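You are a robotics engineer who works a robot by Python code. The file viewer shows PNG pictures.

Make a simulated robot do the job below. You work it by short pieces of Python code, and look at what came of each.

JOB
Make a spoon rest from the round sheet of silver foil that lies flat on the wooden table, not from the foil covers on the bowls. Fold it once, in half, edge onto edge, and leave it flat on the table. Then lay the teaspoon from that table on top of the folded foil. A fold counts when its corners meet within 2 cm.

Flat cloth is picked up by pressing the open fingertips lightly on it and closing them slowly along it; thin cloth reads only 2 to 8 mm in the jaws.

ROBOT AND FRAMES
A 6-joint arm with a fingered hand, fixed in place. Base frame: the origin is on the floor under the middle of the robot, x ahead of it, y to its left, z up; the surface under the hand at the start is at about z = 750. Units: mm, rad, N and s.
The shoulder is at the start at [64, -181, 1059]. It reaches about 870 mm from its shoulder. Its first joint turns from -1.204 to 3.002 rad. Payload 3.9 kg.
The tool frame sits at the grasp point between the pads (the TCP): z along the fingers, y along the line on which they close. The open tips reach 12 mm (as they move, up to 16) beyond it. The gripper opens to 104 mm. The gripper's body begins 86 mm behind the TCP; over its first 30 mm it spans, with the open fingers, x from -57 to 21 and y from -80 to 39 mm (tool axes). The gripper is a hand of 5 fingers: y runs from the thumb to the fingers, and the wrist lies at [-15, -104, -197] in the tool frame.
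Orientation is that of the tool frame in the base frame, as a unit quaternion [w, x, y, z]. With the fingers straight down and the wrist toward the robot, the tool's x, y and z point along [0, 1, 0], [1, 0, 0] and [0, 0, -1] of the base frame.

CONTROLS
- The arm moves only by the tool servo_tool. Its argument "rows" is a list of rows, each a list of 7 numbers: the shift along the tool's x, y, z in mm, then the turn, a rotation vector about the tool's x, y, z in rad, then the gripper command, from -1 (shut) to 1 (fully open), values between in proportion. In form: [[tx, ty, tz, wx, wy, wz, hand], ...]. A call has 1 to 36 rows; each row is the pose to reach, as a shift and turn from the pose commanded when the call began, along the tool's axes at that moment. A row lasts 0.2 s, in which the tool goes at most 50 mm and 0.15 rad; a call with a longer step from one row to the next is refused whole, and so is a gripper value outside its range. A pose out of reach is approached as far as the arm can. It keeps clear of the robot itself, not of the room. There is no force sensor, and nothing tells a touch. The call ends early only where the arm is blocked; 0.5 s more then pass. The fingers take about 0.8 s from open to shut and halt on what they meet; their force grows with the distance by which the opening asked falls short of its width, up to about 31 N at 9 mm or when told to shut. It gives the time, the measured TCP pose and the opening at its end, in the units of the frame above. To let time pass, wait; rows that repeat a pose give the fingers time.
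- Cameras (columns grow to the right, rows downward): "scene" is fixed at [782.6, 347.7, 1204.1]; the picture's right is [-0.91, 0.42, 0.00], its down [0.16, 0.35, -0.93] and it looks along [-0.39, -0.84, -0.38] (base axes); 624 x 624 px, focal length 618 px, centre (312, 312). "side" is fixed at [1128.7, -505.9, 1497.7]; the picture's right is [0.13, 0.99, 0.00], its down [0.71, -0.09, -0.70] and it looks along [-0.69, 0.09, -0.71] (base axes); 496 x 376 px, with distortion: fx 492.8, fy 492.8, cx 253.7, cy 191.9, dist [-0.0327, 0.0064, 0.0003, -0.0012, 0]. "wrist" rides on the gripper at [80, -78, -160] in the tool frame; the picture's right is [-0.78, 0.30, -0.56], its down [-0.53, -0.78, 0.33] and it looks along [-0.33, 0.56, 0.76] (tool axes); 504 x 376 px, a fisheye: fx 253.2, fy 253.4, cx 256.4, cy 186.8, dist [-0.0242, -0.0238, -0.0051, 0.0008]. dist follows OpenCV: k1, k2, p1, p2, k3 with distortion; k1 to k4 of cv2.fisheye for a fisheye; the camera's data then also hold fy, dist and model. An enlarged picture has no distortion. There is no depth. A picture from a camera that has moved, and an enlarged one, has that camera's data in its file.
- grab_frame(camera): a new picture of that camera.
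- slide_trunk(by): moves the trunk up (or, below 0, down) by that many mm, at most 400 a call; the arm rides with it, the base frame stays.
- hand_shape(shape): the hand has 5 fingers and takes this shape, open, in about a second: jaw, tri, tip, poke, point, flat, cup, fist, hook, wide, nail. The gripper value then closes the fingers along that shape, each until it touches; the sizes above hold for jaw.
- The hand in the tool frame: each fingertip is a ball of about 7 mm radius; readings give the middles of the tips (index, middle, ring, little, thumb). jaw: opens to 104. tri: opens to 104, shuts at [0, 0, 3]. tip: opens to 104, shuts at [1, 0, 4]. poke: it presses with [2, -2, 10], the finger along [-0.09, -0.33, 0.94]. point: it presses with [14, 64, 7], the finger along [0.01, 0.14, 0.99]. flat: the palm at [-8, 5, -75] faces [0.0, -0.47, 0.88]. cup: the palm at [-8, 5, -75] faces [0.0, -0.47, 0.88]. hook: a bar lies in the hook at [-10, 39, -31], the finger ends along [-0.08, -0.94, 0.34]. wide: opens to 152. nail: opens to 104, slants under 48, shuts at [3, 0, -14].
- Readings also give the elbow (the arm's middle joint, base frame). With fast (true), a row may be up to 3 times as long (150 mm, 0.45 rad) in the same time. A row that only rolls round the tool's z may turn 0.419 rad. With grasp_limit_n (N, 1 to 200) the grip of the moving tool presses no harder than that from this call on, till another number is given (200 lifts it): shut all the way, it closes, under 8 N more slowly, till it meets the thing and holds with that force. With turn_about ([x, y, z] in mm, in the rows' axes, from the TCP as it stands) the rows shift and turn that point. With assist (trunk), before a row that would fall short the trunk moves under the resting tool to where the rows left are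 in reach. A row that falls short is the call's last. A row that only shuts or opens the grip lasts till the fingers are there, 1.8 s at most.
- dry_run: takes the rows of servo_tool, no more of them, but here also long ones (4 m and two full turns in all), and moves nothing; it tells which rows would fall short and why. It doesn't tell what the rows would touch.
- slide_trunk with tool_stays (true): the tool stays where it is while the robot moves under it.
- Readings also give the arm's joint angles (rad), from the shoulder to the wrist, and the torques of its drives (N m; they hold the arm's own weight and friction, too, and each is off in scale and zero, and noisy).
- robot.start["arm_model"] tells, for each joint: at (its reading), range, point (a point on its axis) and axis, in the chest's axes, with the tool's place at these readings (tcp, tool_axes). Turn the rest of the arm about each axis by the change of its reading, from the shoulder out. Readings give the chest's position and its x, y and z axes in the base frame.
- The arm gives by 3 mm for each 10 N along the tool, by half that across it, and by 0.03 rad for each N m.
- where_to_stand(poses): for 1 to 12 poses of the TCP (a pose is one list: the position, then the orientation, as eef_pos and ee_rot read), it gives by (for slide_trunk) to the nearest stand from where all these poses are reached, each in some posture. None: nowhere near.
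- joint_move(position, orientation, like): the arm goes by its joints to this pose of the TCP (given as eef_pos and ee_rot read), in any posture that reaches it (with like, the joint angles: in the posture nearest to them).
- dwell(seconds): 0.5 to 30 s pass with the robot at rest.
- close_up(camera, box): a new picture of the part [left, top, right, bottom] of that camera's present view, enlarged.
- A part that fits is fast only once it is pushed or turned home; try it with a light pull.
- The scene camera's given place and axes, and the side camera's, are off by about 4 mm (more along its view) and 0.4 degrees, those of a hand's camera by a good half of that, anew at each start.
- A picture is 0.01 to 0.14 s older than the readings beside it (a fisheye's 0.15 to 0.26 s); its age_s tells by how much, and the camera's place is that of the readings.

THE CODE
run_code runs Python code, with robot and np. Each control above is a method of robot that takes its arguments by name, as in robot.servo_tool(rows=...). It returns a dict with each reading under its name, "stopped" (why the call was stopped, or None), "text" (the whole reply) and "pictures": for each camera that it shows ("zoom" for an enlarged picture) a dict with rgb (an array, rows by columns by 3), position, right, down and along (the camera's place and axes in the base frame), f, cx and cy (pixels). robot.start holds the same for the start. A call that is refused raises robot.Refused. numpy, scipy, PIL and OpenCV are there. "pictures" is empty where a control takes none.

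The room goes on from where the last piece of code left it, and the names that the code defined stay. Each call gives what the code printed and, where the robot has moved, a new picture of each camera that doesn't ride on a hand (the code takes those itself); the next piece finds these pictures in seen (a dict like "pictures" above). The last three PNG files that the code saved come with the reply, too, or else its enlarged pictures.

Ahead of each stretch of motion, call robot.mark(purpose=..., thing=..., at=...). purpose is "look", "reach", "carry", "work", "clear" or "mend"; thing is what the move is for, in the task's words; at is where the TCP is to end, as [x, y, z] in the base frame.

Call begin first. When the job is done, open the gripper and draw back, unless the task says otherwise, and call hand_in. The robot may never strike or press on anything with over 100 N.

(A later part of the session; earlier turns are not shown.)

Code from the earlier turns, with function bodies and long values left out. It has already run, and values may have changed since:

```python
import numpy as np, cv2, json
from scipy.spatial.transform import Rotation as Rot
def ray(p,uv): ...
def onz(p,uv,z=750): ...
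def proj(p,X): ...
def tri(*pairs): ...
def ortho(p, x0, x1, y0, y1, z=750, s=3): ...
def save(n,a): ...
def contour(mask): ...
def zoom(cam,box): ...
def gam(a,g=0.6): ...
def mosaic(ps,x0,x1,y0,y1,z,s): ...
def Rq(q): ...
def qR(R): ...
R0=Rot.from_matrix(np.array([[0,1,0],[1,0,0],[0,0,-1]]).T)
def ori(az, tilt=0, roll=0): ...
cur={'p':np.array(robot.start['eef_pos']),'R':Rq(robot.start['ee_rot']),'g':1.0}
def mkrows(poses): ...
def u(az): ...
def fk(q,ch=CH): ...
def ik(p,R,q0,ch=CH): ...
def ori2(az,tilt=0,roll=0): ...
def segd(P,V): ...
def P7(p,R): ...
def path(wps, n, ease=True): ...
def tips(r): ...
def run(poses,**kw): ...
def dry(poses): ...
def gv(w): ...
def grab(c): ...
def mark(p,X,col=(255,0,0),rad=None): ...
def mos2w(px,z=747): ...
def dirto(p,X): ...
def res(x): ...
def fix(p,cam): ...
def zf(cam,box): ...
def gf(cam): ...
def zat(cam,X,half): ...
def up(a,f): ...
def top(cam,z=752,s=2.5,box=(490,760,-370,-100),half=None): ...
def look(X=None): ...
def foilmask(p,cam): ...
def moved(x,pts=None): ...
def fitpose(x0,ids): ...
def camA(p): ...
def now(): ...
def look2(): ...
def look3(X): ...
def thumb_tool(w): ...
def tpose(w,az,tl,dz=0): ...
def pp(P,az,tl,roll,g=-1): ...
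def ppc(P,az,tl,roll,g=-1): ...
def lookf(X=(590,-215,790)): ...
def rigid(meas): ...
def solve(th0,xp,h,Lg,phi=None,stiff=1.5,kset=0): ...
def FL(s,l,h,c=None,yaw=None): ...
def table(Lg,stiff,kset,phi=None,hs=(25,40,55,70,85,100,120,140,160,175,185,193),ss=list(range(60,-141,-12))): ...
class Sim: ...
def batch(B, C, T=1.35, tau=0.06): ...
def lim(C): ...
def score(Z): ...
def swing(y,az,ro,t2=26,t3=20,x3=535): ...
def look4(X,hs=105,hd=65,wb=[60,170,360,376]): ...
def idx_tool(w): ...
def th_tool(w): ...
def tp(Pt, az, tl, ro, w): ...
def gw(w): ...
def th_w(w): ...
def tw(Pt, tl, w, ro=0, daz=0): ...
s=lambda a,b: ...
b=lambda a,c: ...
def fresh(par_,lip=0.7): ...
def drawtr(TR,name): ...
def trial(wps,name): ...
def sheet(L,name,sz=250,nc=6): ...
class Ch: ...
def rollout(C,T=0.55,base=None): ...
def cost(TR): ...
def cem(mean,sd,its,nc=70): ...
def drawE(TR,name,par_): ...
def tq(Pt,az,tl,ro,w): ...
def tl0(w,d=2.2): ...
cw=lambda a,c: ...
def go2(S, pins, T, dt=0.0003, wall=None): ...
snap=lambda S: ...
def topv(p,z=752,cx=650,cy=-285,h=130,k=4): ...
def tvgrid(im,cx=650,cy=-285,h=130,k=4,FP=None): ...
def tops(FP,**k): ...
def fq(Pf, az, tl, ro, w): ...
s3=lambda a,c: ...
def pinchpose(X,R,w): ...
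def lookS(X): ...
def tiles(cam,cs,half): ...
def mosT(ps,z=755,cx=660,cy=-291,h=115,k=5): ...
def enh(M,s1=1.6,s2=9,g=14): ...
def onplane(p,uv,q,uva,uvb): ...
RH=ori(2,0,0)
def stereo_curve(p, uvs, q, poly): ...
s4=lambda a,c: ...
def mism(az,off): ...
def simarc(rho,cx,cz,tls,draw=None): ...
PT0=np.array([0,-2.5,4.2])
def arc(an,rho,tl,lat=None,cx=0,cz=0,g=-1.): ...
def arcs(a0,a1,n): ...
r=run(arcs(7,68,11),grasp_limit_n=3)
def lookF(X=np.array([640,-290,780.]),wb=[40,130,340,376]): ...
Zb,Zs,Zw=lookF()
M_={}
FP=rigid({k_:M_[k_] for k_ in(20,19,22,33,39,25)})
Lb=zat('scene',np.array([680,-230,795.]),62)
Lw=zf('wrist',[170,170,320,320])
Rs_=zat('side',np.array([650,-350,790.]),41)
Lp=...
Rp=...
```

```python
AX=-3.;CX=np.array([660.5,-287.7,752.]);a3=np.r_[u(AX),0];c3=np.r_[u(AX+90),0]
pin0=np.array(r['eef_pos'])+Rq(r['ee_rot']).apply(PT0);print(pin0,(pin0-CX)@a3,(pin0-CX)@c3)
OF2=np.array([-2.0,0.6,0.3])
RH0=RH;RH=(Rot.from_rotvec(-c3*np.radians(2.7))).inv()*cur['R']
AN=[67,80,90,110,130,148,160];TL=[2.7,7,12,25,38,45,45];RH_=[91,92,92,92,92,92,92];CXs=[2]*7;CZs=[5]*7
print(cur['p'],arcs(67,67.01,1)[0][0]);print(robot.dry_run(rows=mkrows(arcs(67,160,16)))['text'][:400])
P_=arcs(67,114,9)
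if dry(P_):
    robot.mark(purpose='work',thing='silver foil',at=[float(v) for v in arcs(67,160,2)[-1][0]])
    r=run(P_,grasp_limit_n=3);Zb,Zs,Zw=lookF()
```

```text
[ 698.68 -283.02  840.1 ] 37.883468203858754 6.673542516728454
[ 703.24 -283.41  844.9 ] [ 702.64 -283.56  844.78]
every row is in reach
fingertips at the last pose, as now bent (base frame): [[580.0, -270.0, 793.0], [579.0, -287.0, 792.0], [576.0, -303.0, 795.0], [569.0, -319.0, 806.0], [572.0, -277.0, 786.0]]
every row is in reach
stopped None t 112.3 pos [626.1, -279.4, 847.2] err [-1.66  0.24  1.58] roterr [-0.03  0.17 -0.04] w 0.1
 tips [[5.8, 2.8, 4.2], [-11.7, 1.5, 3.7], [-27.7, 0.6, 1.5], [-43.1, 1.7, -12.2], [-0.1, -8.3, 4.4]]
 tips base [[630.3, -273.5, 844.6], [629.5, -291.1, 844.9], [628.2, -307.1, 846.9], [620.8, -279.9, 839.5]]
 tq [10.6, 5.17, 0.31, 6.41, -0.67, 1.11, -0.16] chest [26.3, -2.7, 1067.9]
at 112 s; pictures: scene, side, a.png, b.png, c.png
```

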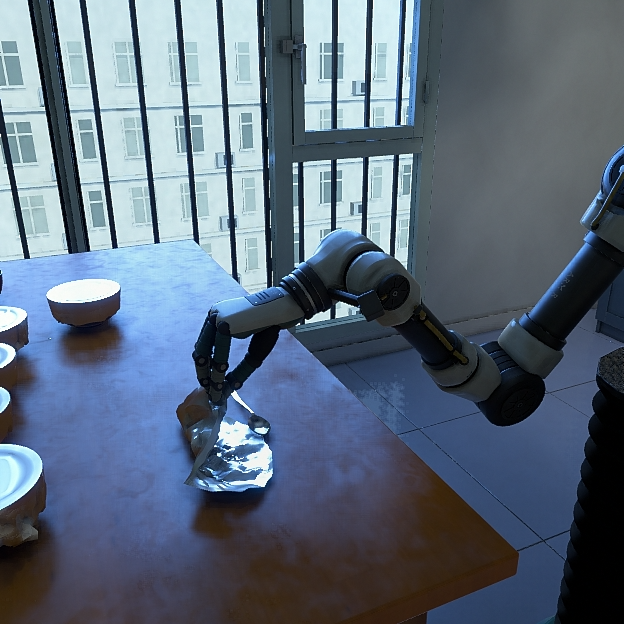

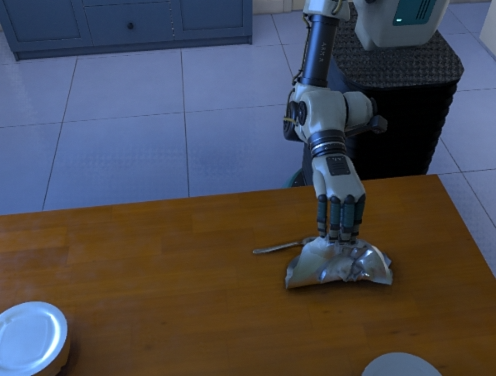

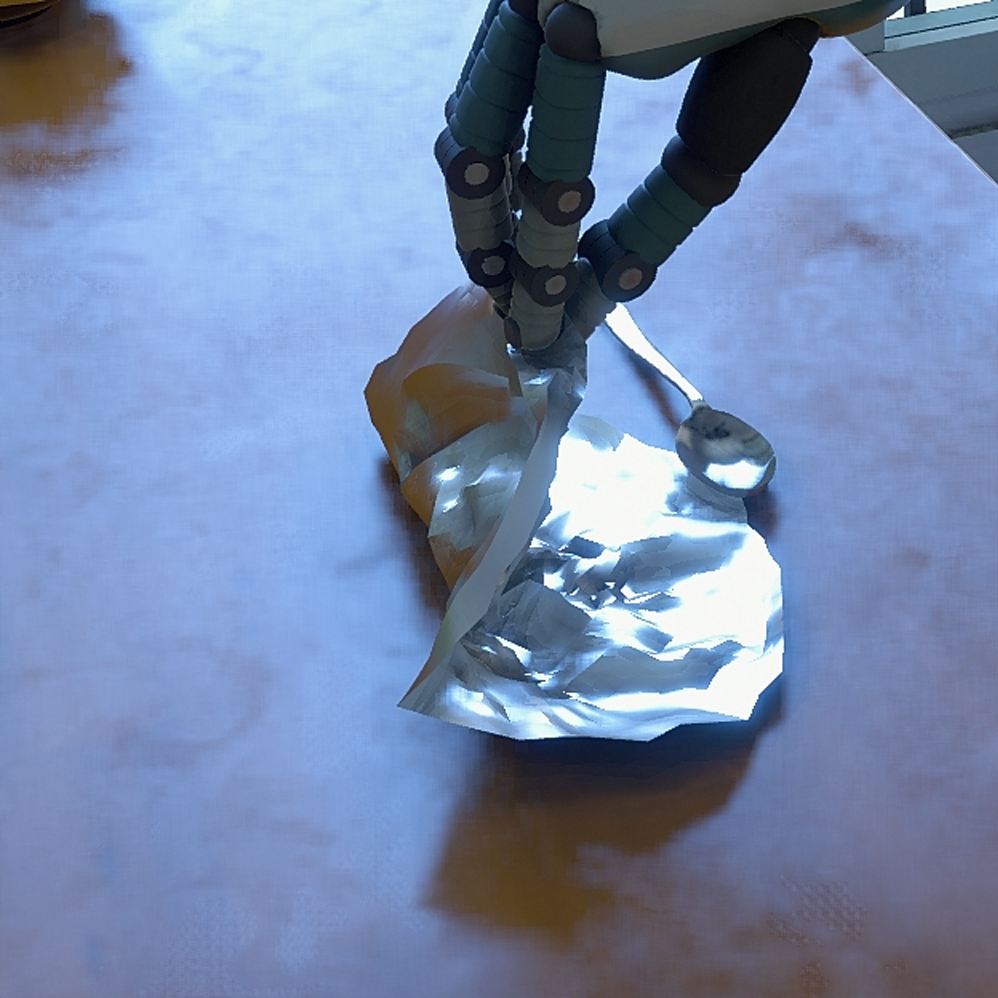

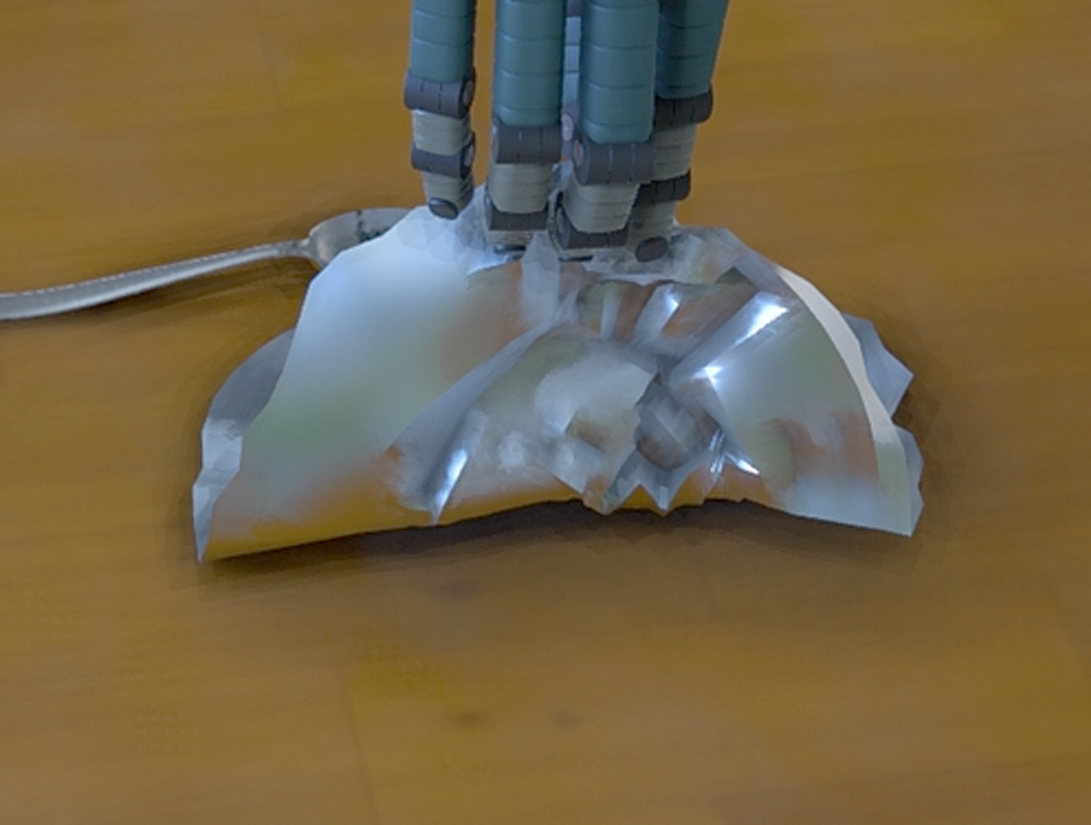

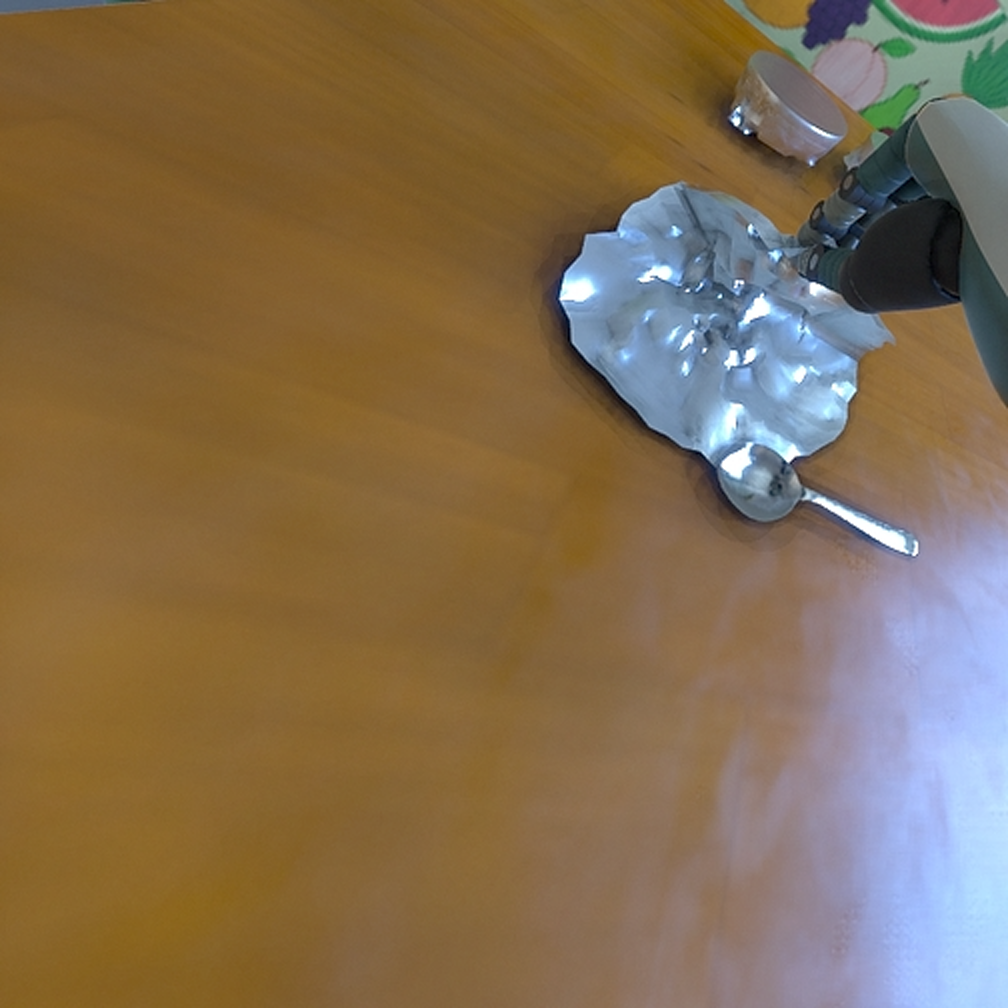

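```python
M_={}
for k_,prs_ in {20:[(Zb,b(748,720)),(Zs,s(914,375)),(Zw,cw(585,234))],19:[(Zb,b(683,726)),(Zs,s(891,416)),(Zw,cw(615,230))],18:[(Zb,b(650,741)),(Zs,s(912,434))],39:[(Zb,b(655,446)),(Zw,cw(797,457))],33:[(Zb,b(747,522)),(Zw,cw(703,455))],22:[(Zb,b(782,672)),(Zs,s(870,322)),(Zw,cw(563,275))],'Lend':[(Zb,b(398,706)),(Zs,s(909,536)),(Zw,cw(680,182))],'Rend':[(Zb,b(365,392)),(Zs,s(201,561)),(Zw,cw(895,342))],'58':[(Zb,b(470,283)),(Zs,s(312,283))],'mid1':[(Zb,b(428,537)),(Zs,s(605,515))],'mid2':[(Zb,b(400,487)),(Zs,s(437,525))]}.items():
    X_,e_=tri(*prs_);print(k_,X_.round(1),np.round(e_,1));M_[k_]=X_
Lb=zat('scene',np.array([645,-270,795.]),70);Lw=zf('wrist',[190,165,320,295]);Rs_=zat('side',np.array([650,-285,780.]),60)
save('a.png',up(gam(Lb['rgb'],0.7),1.8));save('b.png',up(gam(Rs_['rgb']),2.8));save('c.png',up(gam(Lw['rgb'],0.9),2.2))
```

```text
20 [ 620.2 -184.2  769.2] [14.1 10.1  7.4]
19 [ 633.  -193.8  766.9] [12.6  8.3  7.6]
18 [ 636.4 -189.3  761.3] [7.8 7.8]
39 [ 579.9 -338.6  755. ] [1. 1.]
33 [ 567.1 -288.4  753. ] [0.5 0.5]
22 [ 602.2 -191.3  769.4] [10.2  9.7  1.5]
Lend [ 688.5 -209.8  781.2] [0.4 0.6 0.6]
Rend [ 662.5 -389.2  775.2] [ 9.4  5.6 11.7]
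58 [ 625.6 -351.4  820.4] [5.3 5.3]
mid1 [ 665.7 -282.5  777.3] [3.5 3.5]
mid2 [ 661.9 -324.   770.2] [0.6 0.6]
at 112 s; pictures: a.png, b.png, c.png
```

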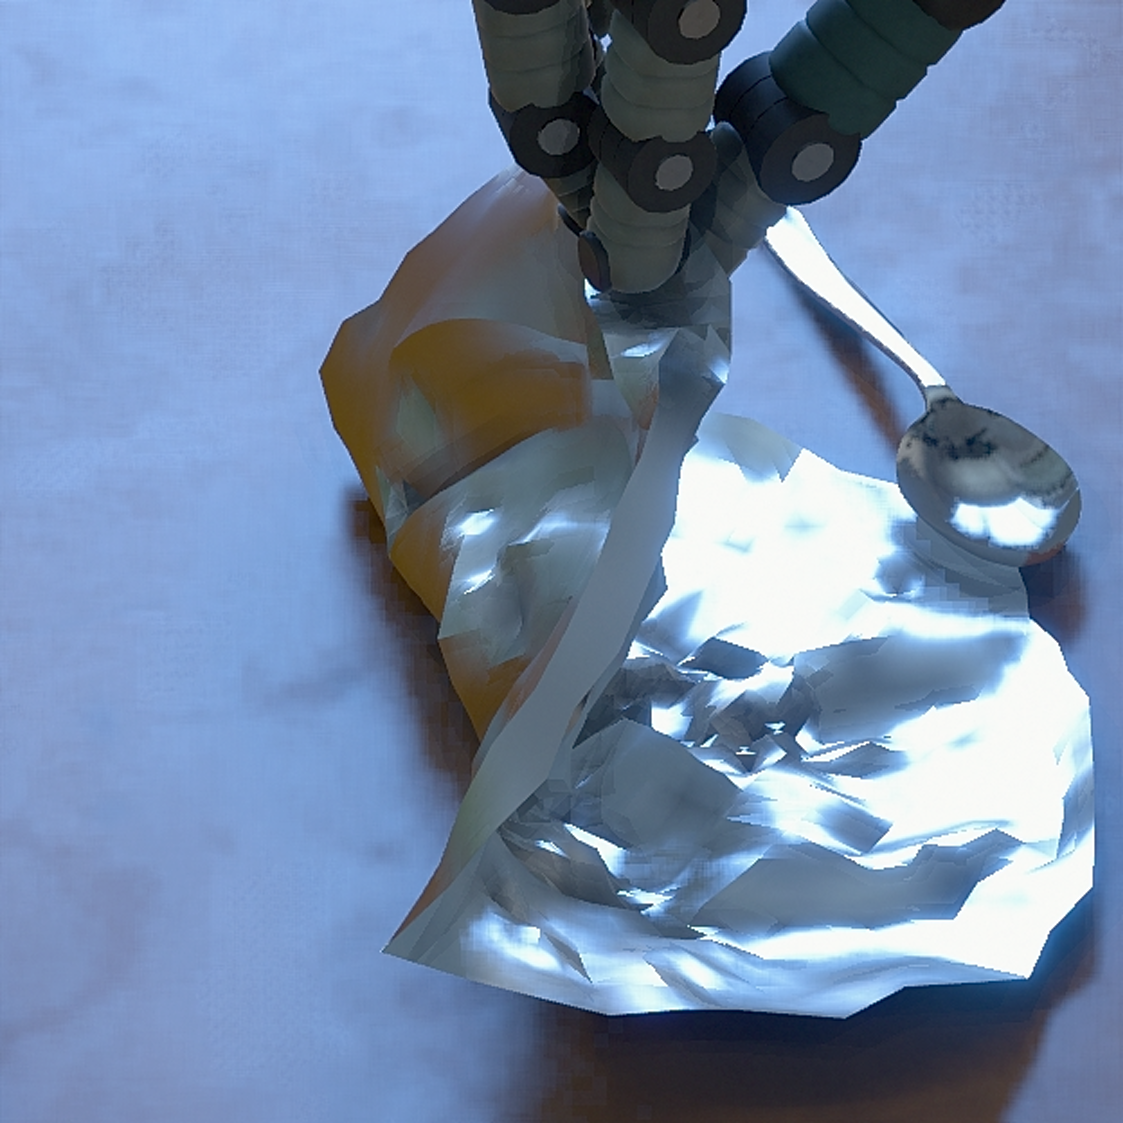

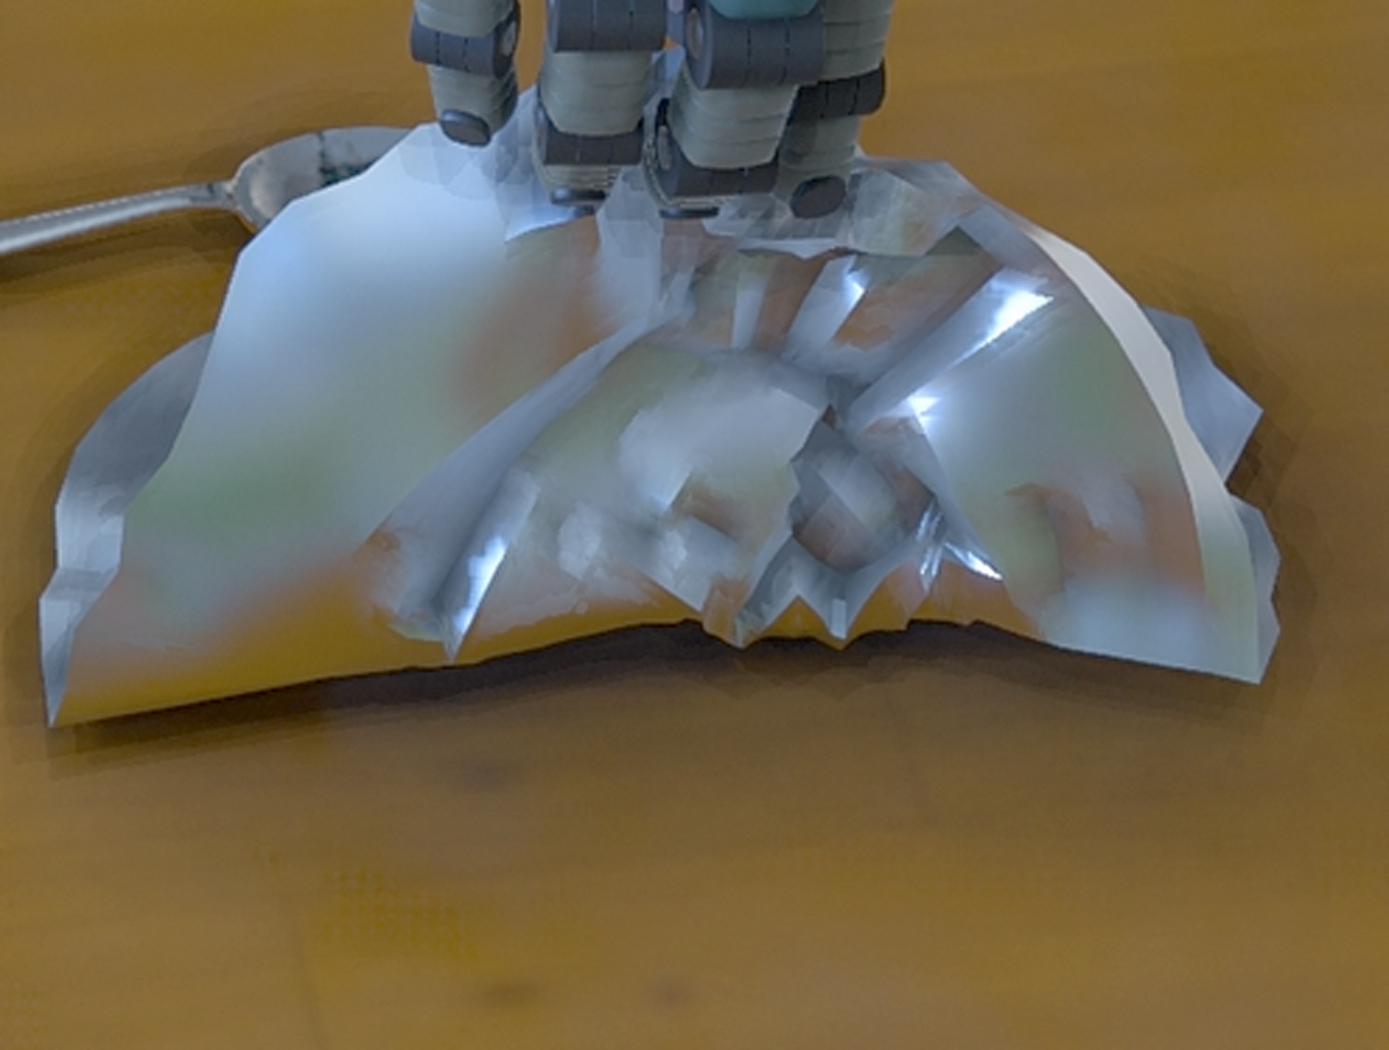

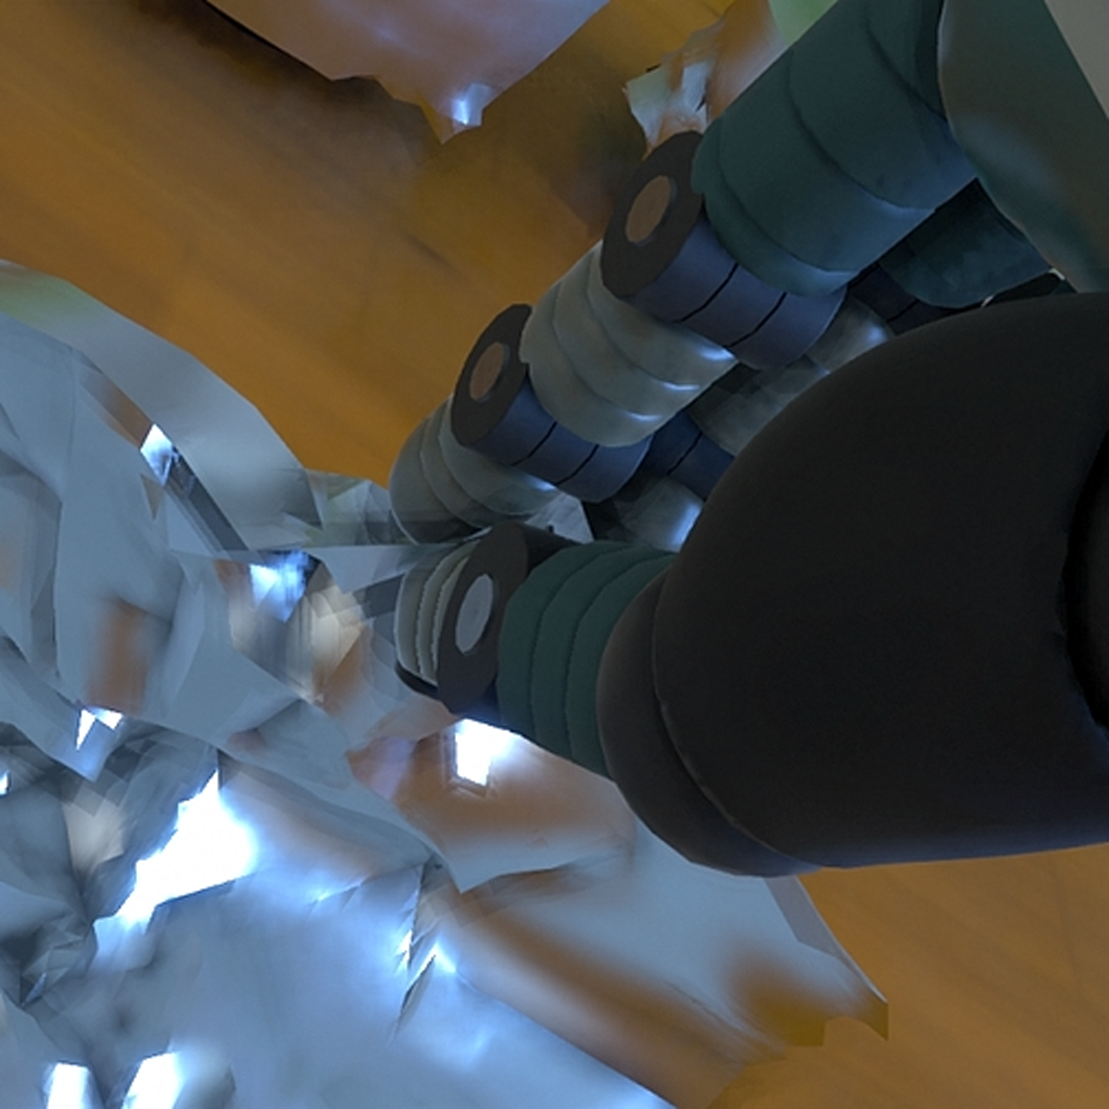

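```python
AX=12.;a3=np.r_[u(AX),0];c3=np.r_[u(AX+90),0];root3=np.r_[u(90),0]
pin0=np.array(r['eef_pos'])+Rq(r['ee_rot']).apply(PT0);an0=np.degrees(np.arctan2(pin0[2]-757,(pin0-CX)@a3-2));print(pin0,(pin0-CX)@a3,(pin0-CX)@c3,an0)
OF2=np.array([-1.7,0.4,1.3])
def arc2(an,tl,rho=92,lat=-9.,cx=2,cz=5,g=-1.):
    R=Rot.from_rotvec(-c3*np.radians(an))*Rot.from_rotvec(root3*np.radians(an-tl))*RH0;X=CX+a3*(cx+rho*np.cos(np.radians(an)))+c3*lat+[0,0,cz+rho*np.sin(np.radians(an))]
    return (X-OF2-R.apply(PT0),R,g)
for a_,tl in[(124,33),(140,42),(160,45)]:
    p_,R_,_=arc2(a_,tl);print(p_.round(0),np.degrees((R_*R0.inv()).as_euler('ZYX')).round(1))
P_=path([arc2(124,33,lat=-1),arc2(140,42)],8)
if dry(P_+[arc2(160,45)]):
    robot.mark(purpose='work',thing='silver foil',at=[float(v) for v in arc2(160,45)[0]])
    r=run(P_,grasp_limit_n=3);Zb,Zs,Zw=lookF(np.array([625,-290,775.]),wb=[110,100,340,330])
```

```text
[ 625.82 -279.53  842.32] -32.220202885484305 15.19712235135124 111.85432990066997
[ 616. -308.  837.] [ 14.6 -33.4  10.6]
[ 596. -312.  820.] [ 16.9 -42.5   8.6]
[ 580. -315.  792.] [ 22.  -45.4   3.8]
every row is in reach
stopped None t 114.3 pos [594.6, -312.0, 821.6] err [-1.75  0.02  2.01] roterr [-0.19 -0.04  0.06] w 0.1
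 tips [[5.8, 2.8, 4.2], [-11.7, 1.5, 3.7], [-27.7, 0.6, 1.5], [-43.1, 1.7, -12.2], [-0.1, -8.3, 4.4]]
 tips base [[596.9, -304.7, 821.1], [602.3, -321.2, 818.6], [606.5, -336.8, 817.9], [591.4, -312.4, 812.8]]
 tq [6.55, 11.92, 0.34, 5.48, -0.78, 1.18, -0.25] chest [25.9, -4.7, 1068.8]
at 114 s; pictures: scene, side, a.png, b.png, c.png
```

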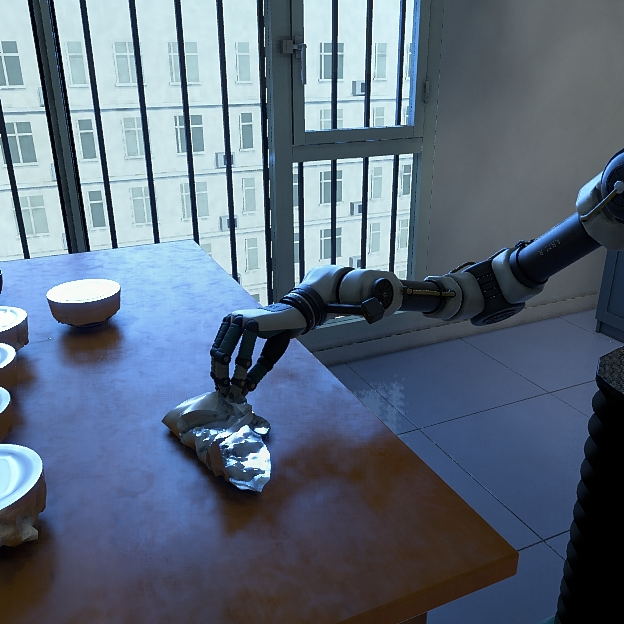

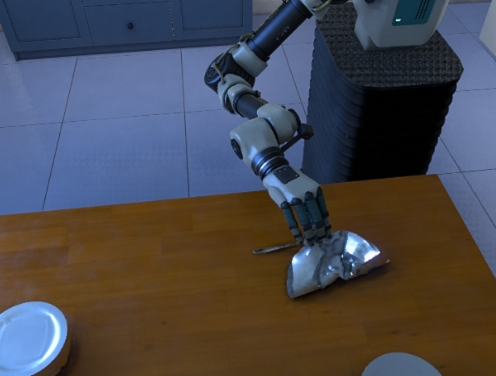

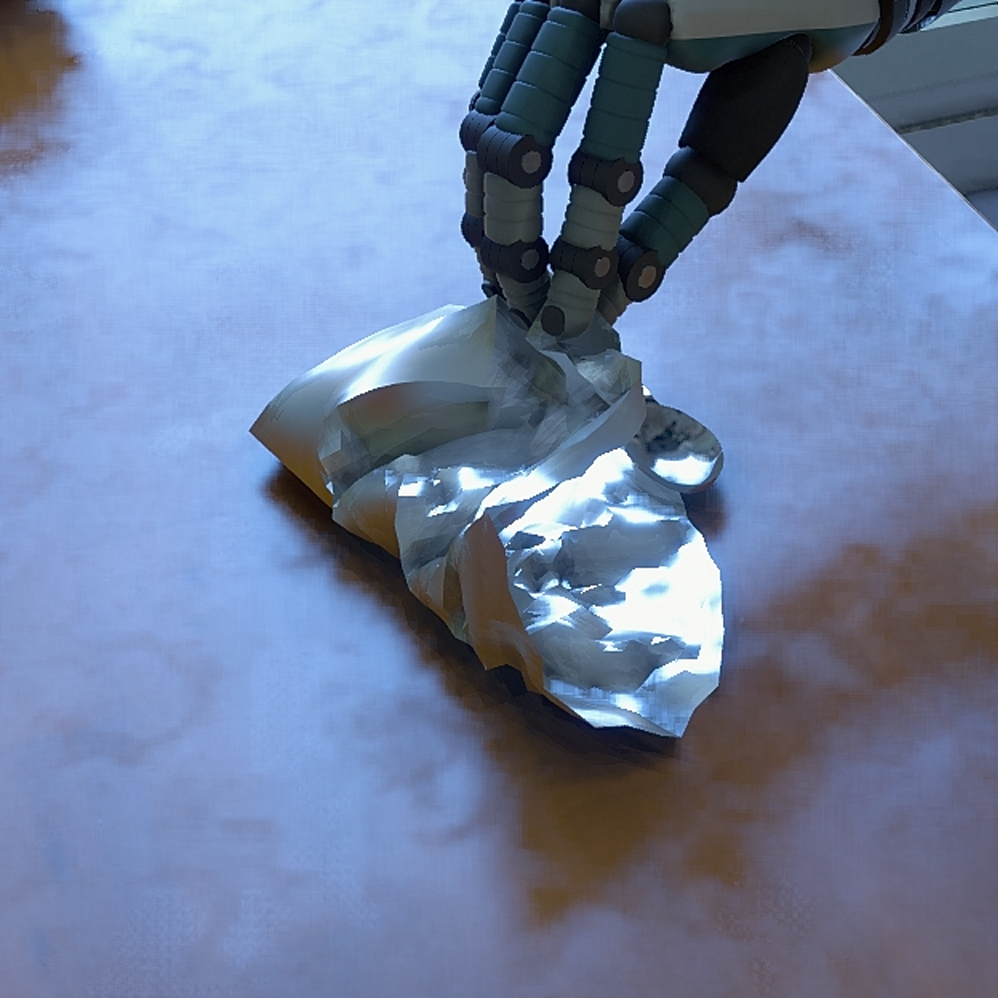

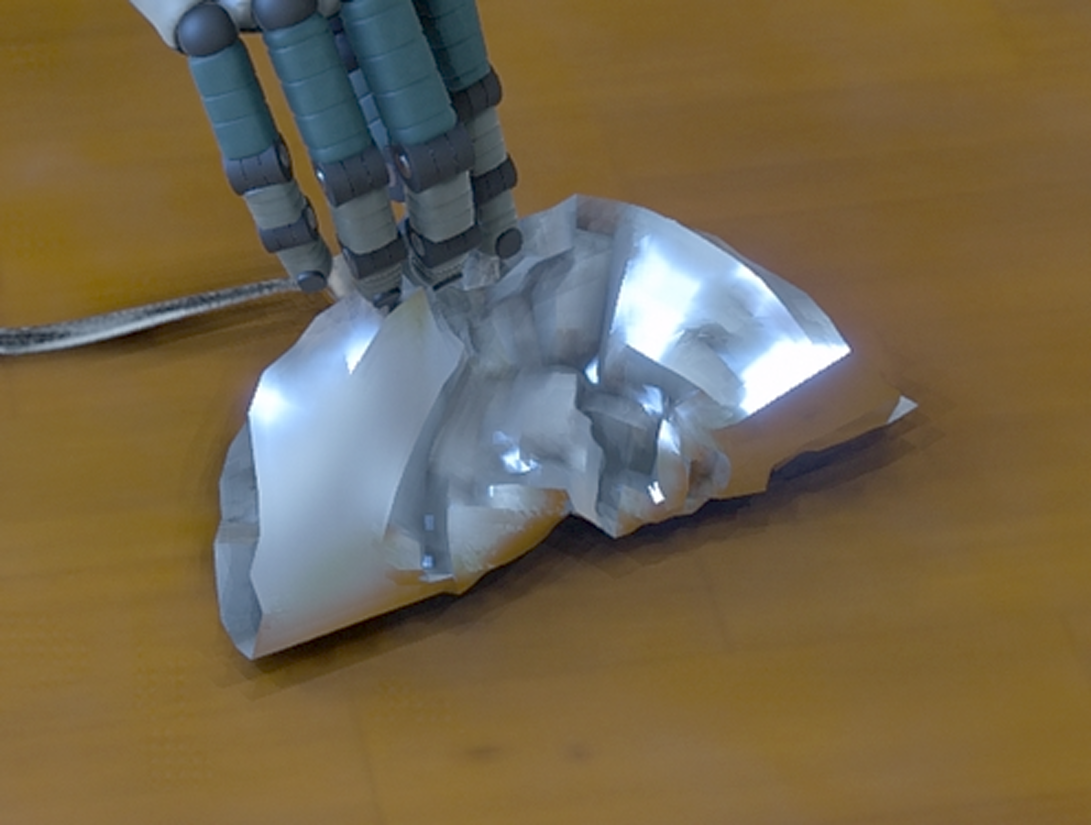

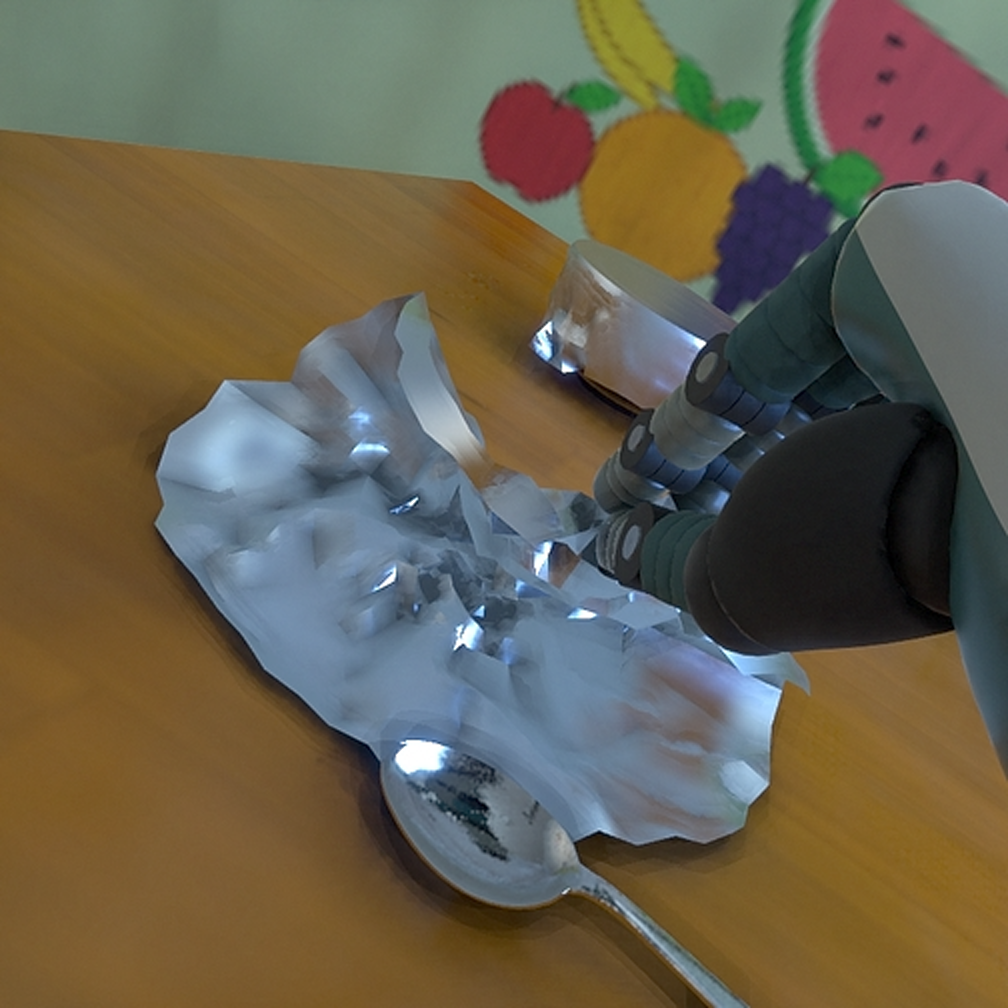

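```python
M_={}
for k_,prs_ in {20:[(Zb,b(682,738)),(Zs,s(918,405)),(Zw,cw(224,380))],19:[(Zb,b(620,725)),(Zw,cw(290,381))],18:[(Zb,b(596,727)),(Zw,cw(302,350))],22:[(Zb,b(720,683)),(Zw,cw(167,436))],25:[(Zb,b(722,645)),(Zw,cw(155,524))],33:[(Zb,b(688,515)),(Zw,cw(372,745))],13:[(Zb,b(485,515)),(Zs,s(851,349)),(Zw,cw(424,294))],'Rend':[(Zb,b(249,430)),(Zs,s(250,660))],'Rend2':[(Zs,s(250,660)),(Zw,cw(810,693))],58:[(Zb,b(450,304)),(Zs,s(262,373))],5:[(Zb,b(641,362)),(Zs,s(577,194))],'mid':[(Zb,b(403,575)),(Zs,s(615,537))],'mid2':[(Zb,b(333,518)),(Zs,s(455,594))],'mid3':[(Zb,b(485,670)),(Zs,s(765,491))]}.items():
    X_,e_=tri(*prs_);print(k_,X_.round(1),np.round(e_,1));M_[k_]=X_
M_[39]=onz(Zw,cw(600,832)[None],755)[0];print(M_[39])
FP=rigid({k_:M_[k_] for k_ in(20,19,22,25,33,39)})
Lb=zat('scene',np.array([625,-280,785.]),78);Rs_=zat('side',np.array([630,-290,780.]),60)
save('a.png',up(gam(Lb['rgb'],0.7),1.8));save('b.png',up(gam(Rs_['rgb']),2.8))
```

```text
20 [ 620.7 -186.5  765.2] [11.5  6.2  8.6]
19 [ 628.9 -198.8  770.5] [10. 10.]
18 [ 636.8 -193.8  776.5] [10.3 10.3]
22 [ 594.5 -200.7  764.7] [2. 2.]
25 [ 582.4 -219.5  757.1] [3. 3.]
33 [ 568.3 -289.8  753. ] [1.1 1.1]
13 [ 646.1 -222.2  817.4] [0.7 1.6 1.3]
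Rend [ 679.7 -379.3  761.6] [0.2 0.2]
Rend2 [ 680.2 -384.6  764.5] [5.1 5.1]
58 [ 617.3 -366.3  797.4] [0.3 0.3]
5 [ 585.6 -276.7  817.5] [0. 0.]
mid [ 657.8 -278.9  765.6] [0.7 0.7]
mid2 [ 667.  -322.9  760.6] [0. 0.]
mid3 [ 647.  -234.3  761.2] [0. 0.]
[ 582.16 -341.38  755.  ]
pose [ 36.6  -52.39  15.46] centre [ 660.35 -290.01] 6.259401746487242
at 114 s; pictures: a.png, b.png
```

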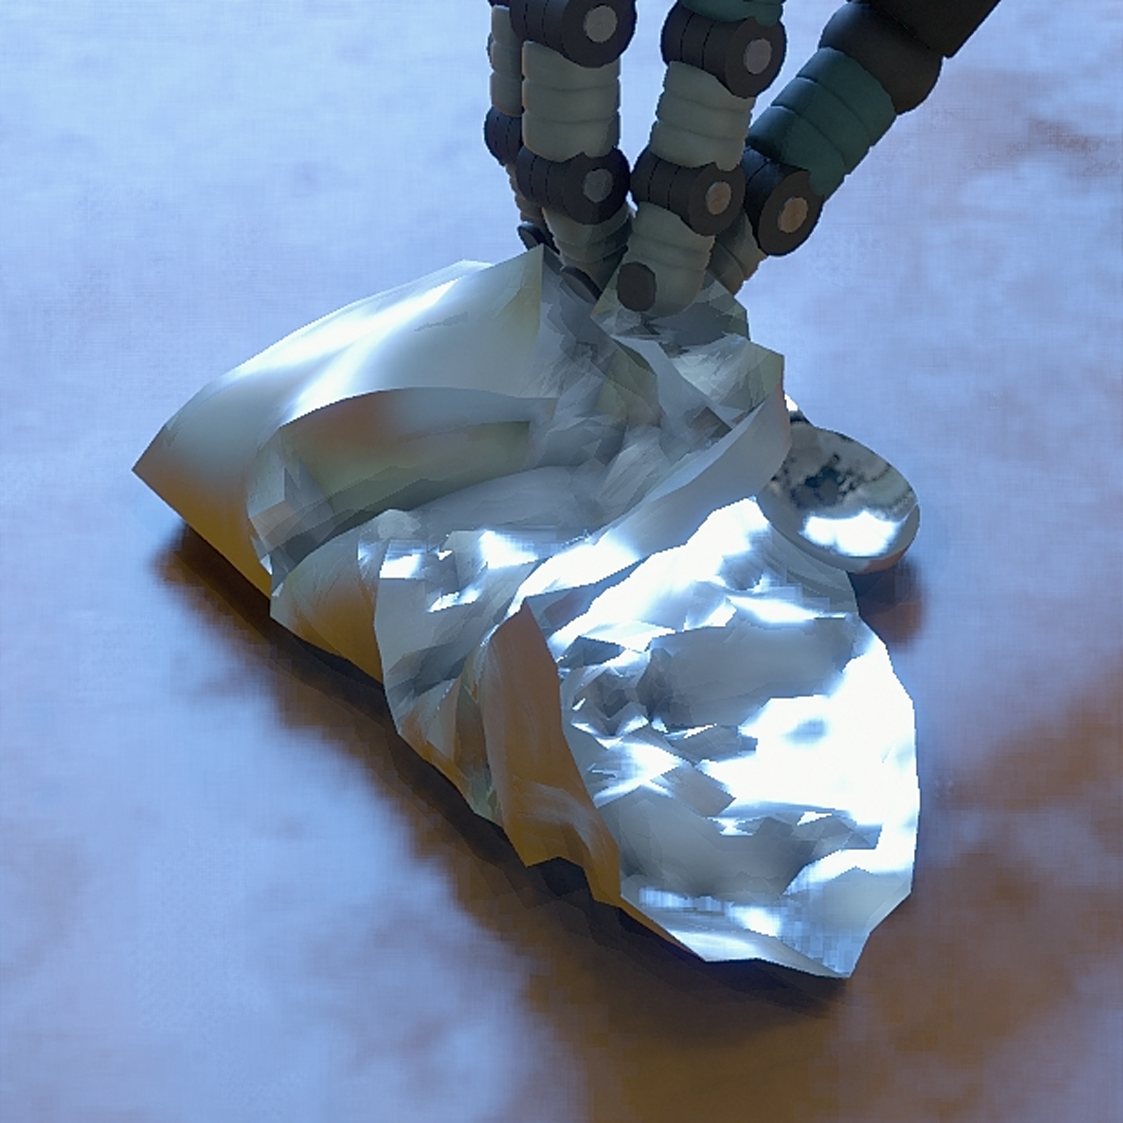

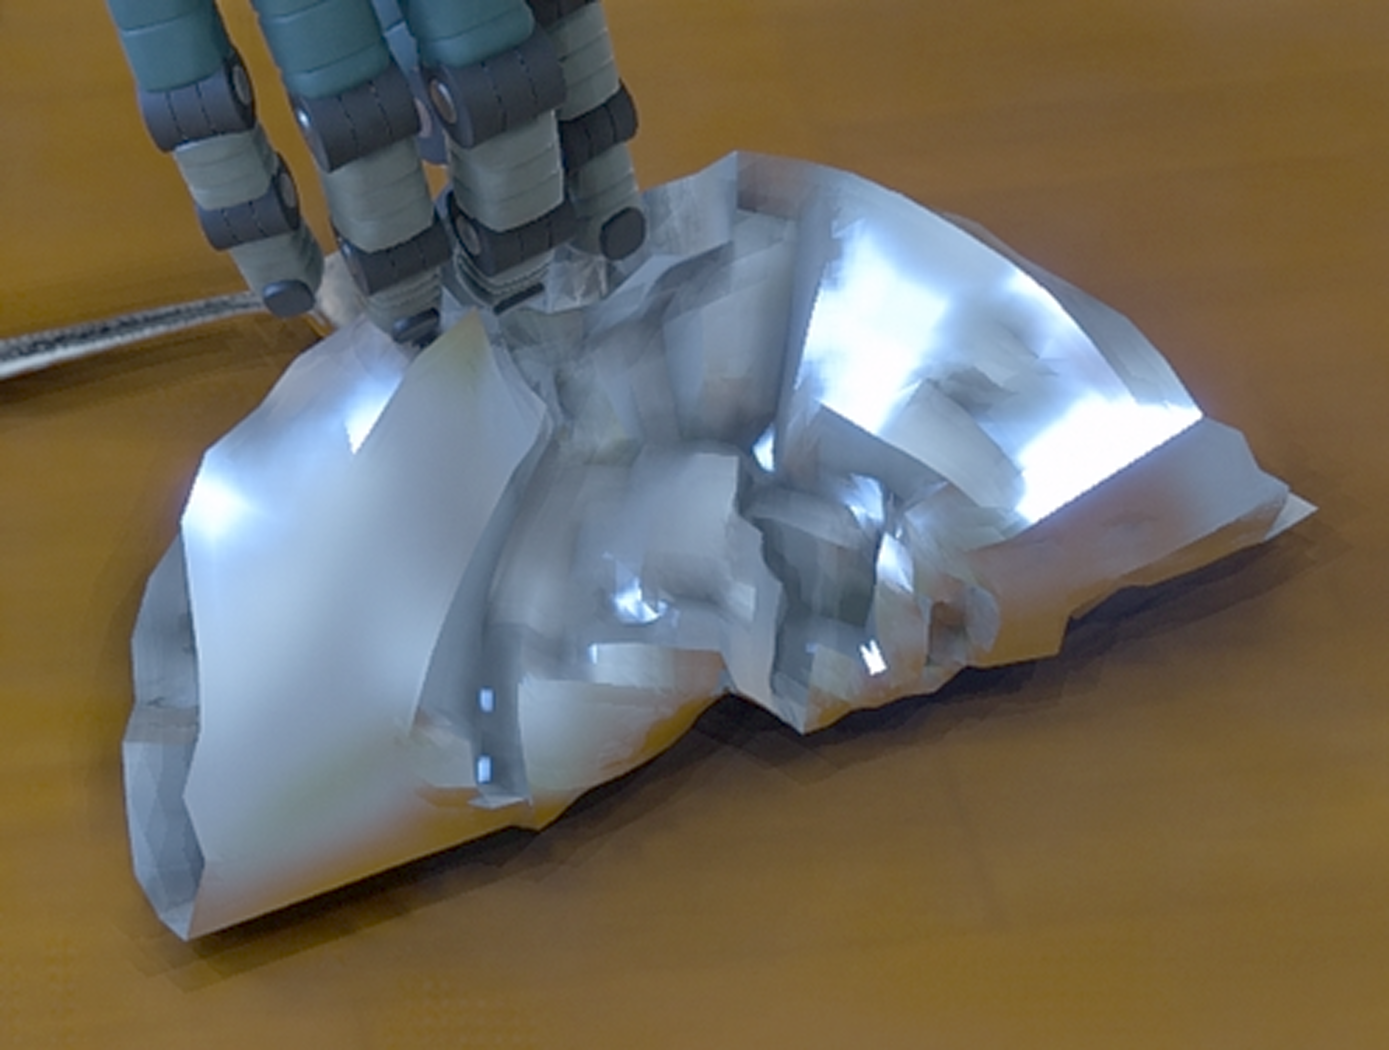

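```python
AX=13.;CX=np.array([660.3,-290,752.]);a3=np.r_[u(AX),0];c3=np.r_[u(AX+90),0]
P_=path([arc2(152,47,lat=-7,rho=92.5),arc2(163,50,lat=-6.5,rho=92.5)],6)
print(P_[-1][0])
if dry(P_):
    r=run(P_,grasp_limit_n=3);Zb,Zs,Zw=lookF(np.array([625,-290,770.]),wb=[90,110,340,360])
```

```text
[ 577.83 -317.08  787.34]
every row is in reach
stopped None t 116.6 pos [576.6, -316.8, 787.3] err [-1.23  0.28 -0.04] roterr [ 0.1  -0.01  0.38] w 0.1
 tips [[5.9, 2.4, 4.5], [-11.7, 1.5, 3.7], [-27.7, 0.6, 1.5], [-43.1, 1.7, -12.2], [-0.5, -7.7, 4.1]]
 tips base [[578.4, -309.3, 786.5], [585.2, -325.5, 785.6], [590.3, -340.9, 785.6], [575.1, -317.7, 778.7]]
 tq [6.64, 12.04, 0.58, 5.3, -0.34, 0.62, -0.19] chest [25.9, -4.8, 1068.8]
at 117 s; pictures: scene, side, a.png, b.png, c.png
```

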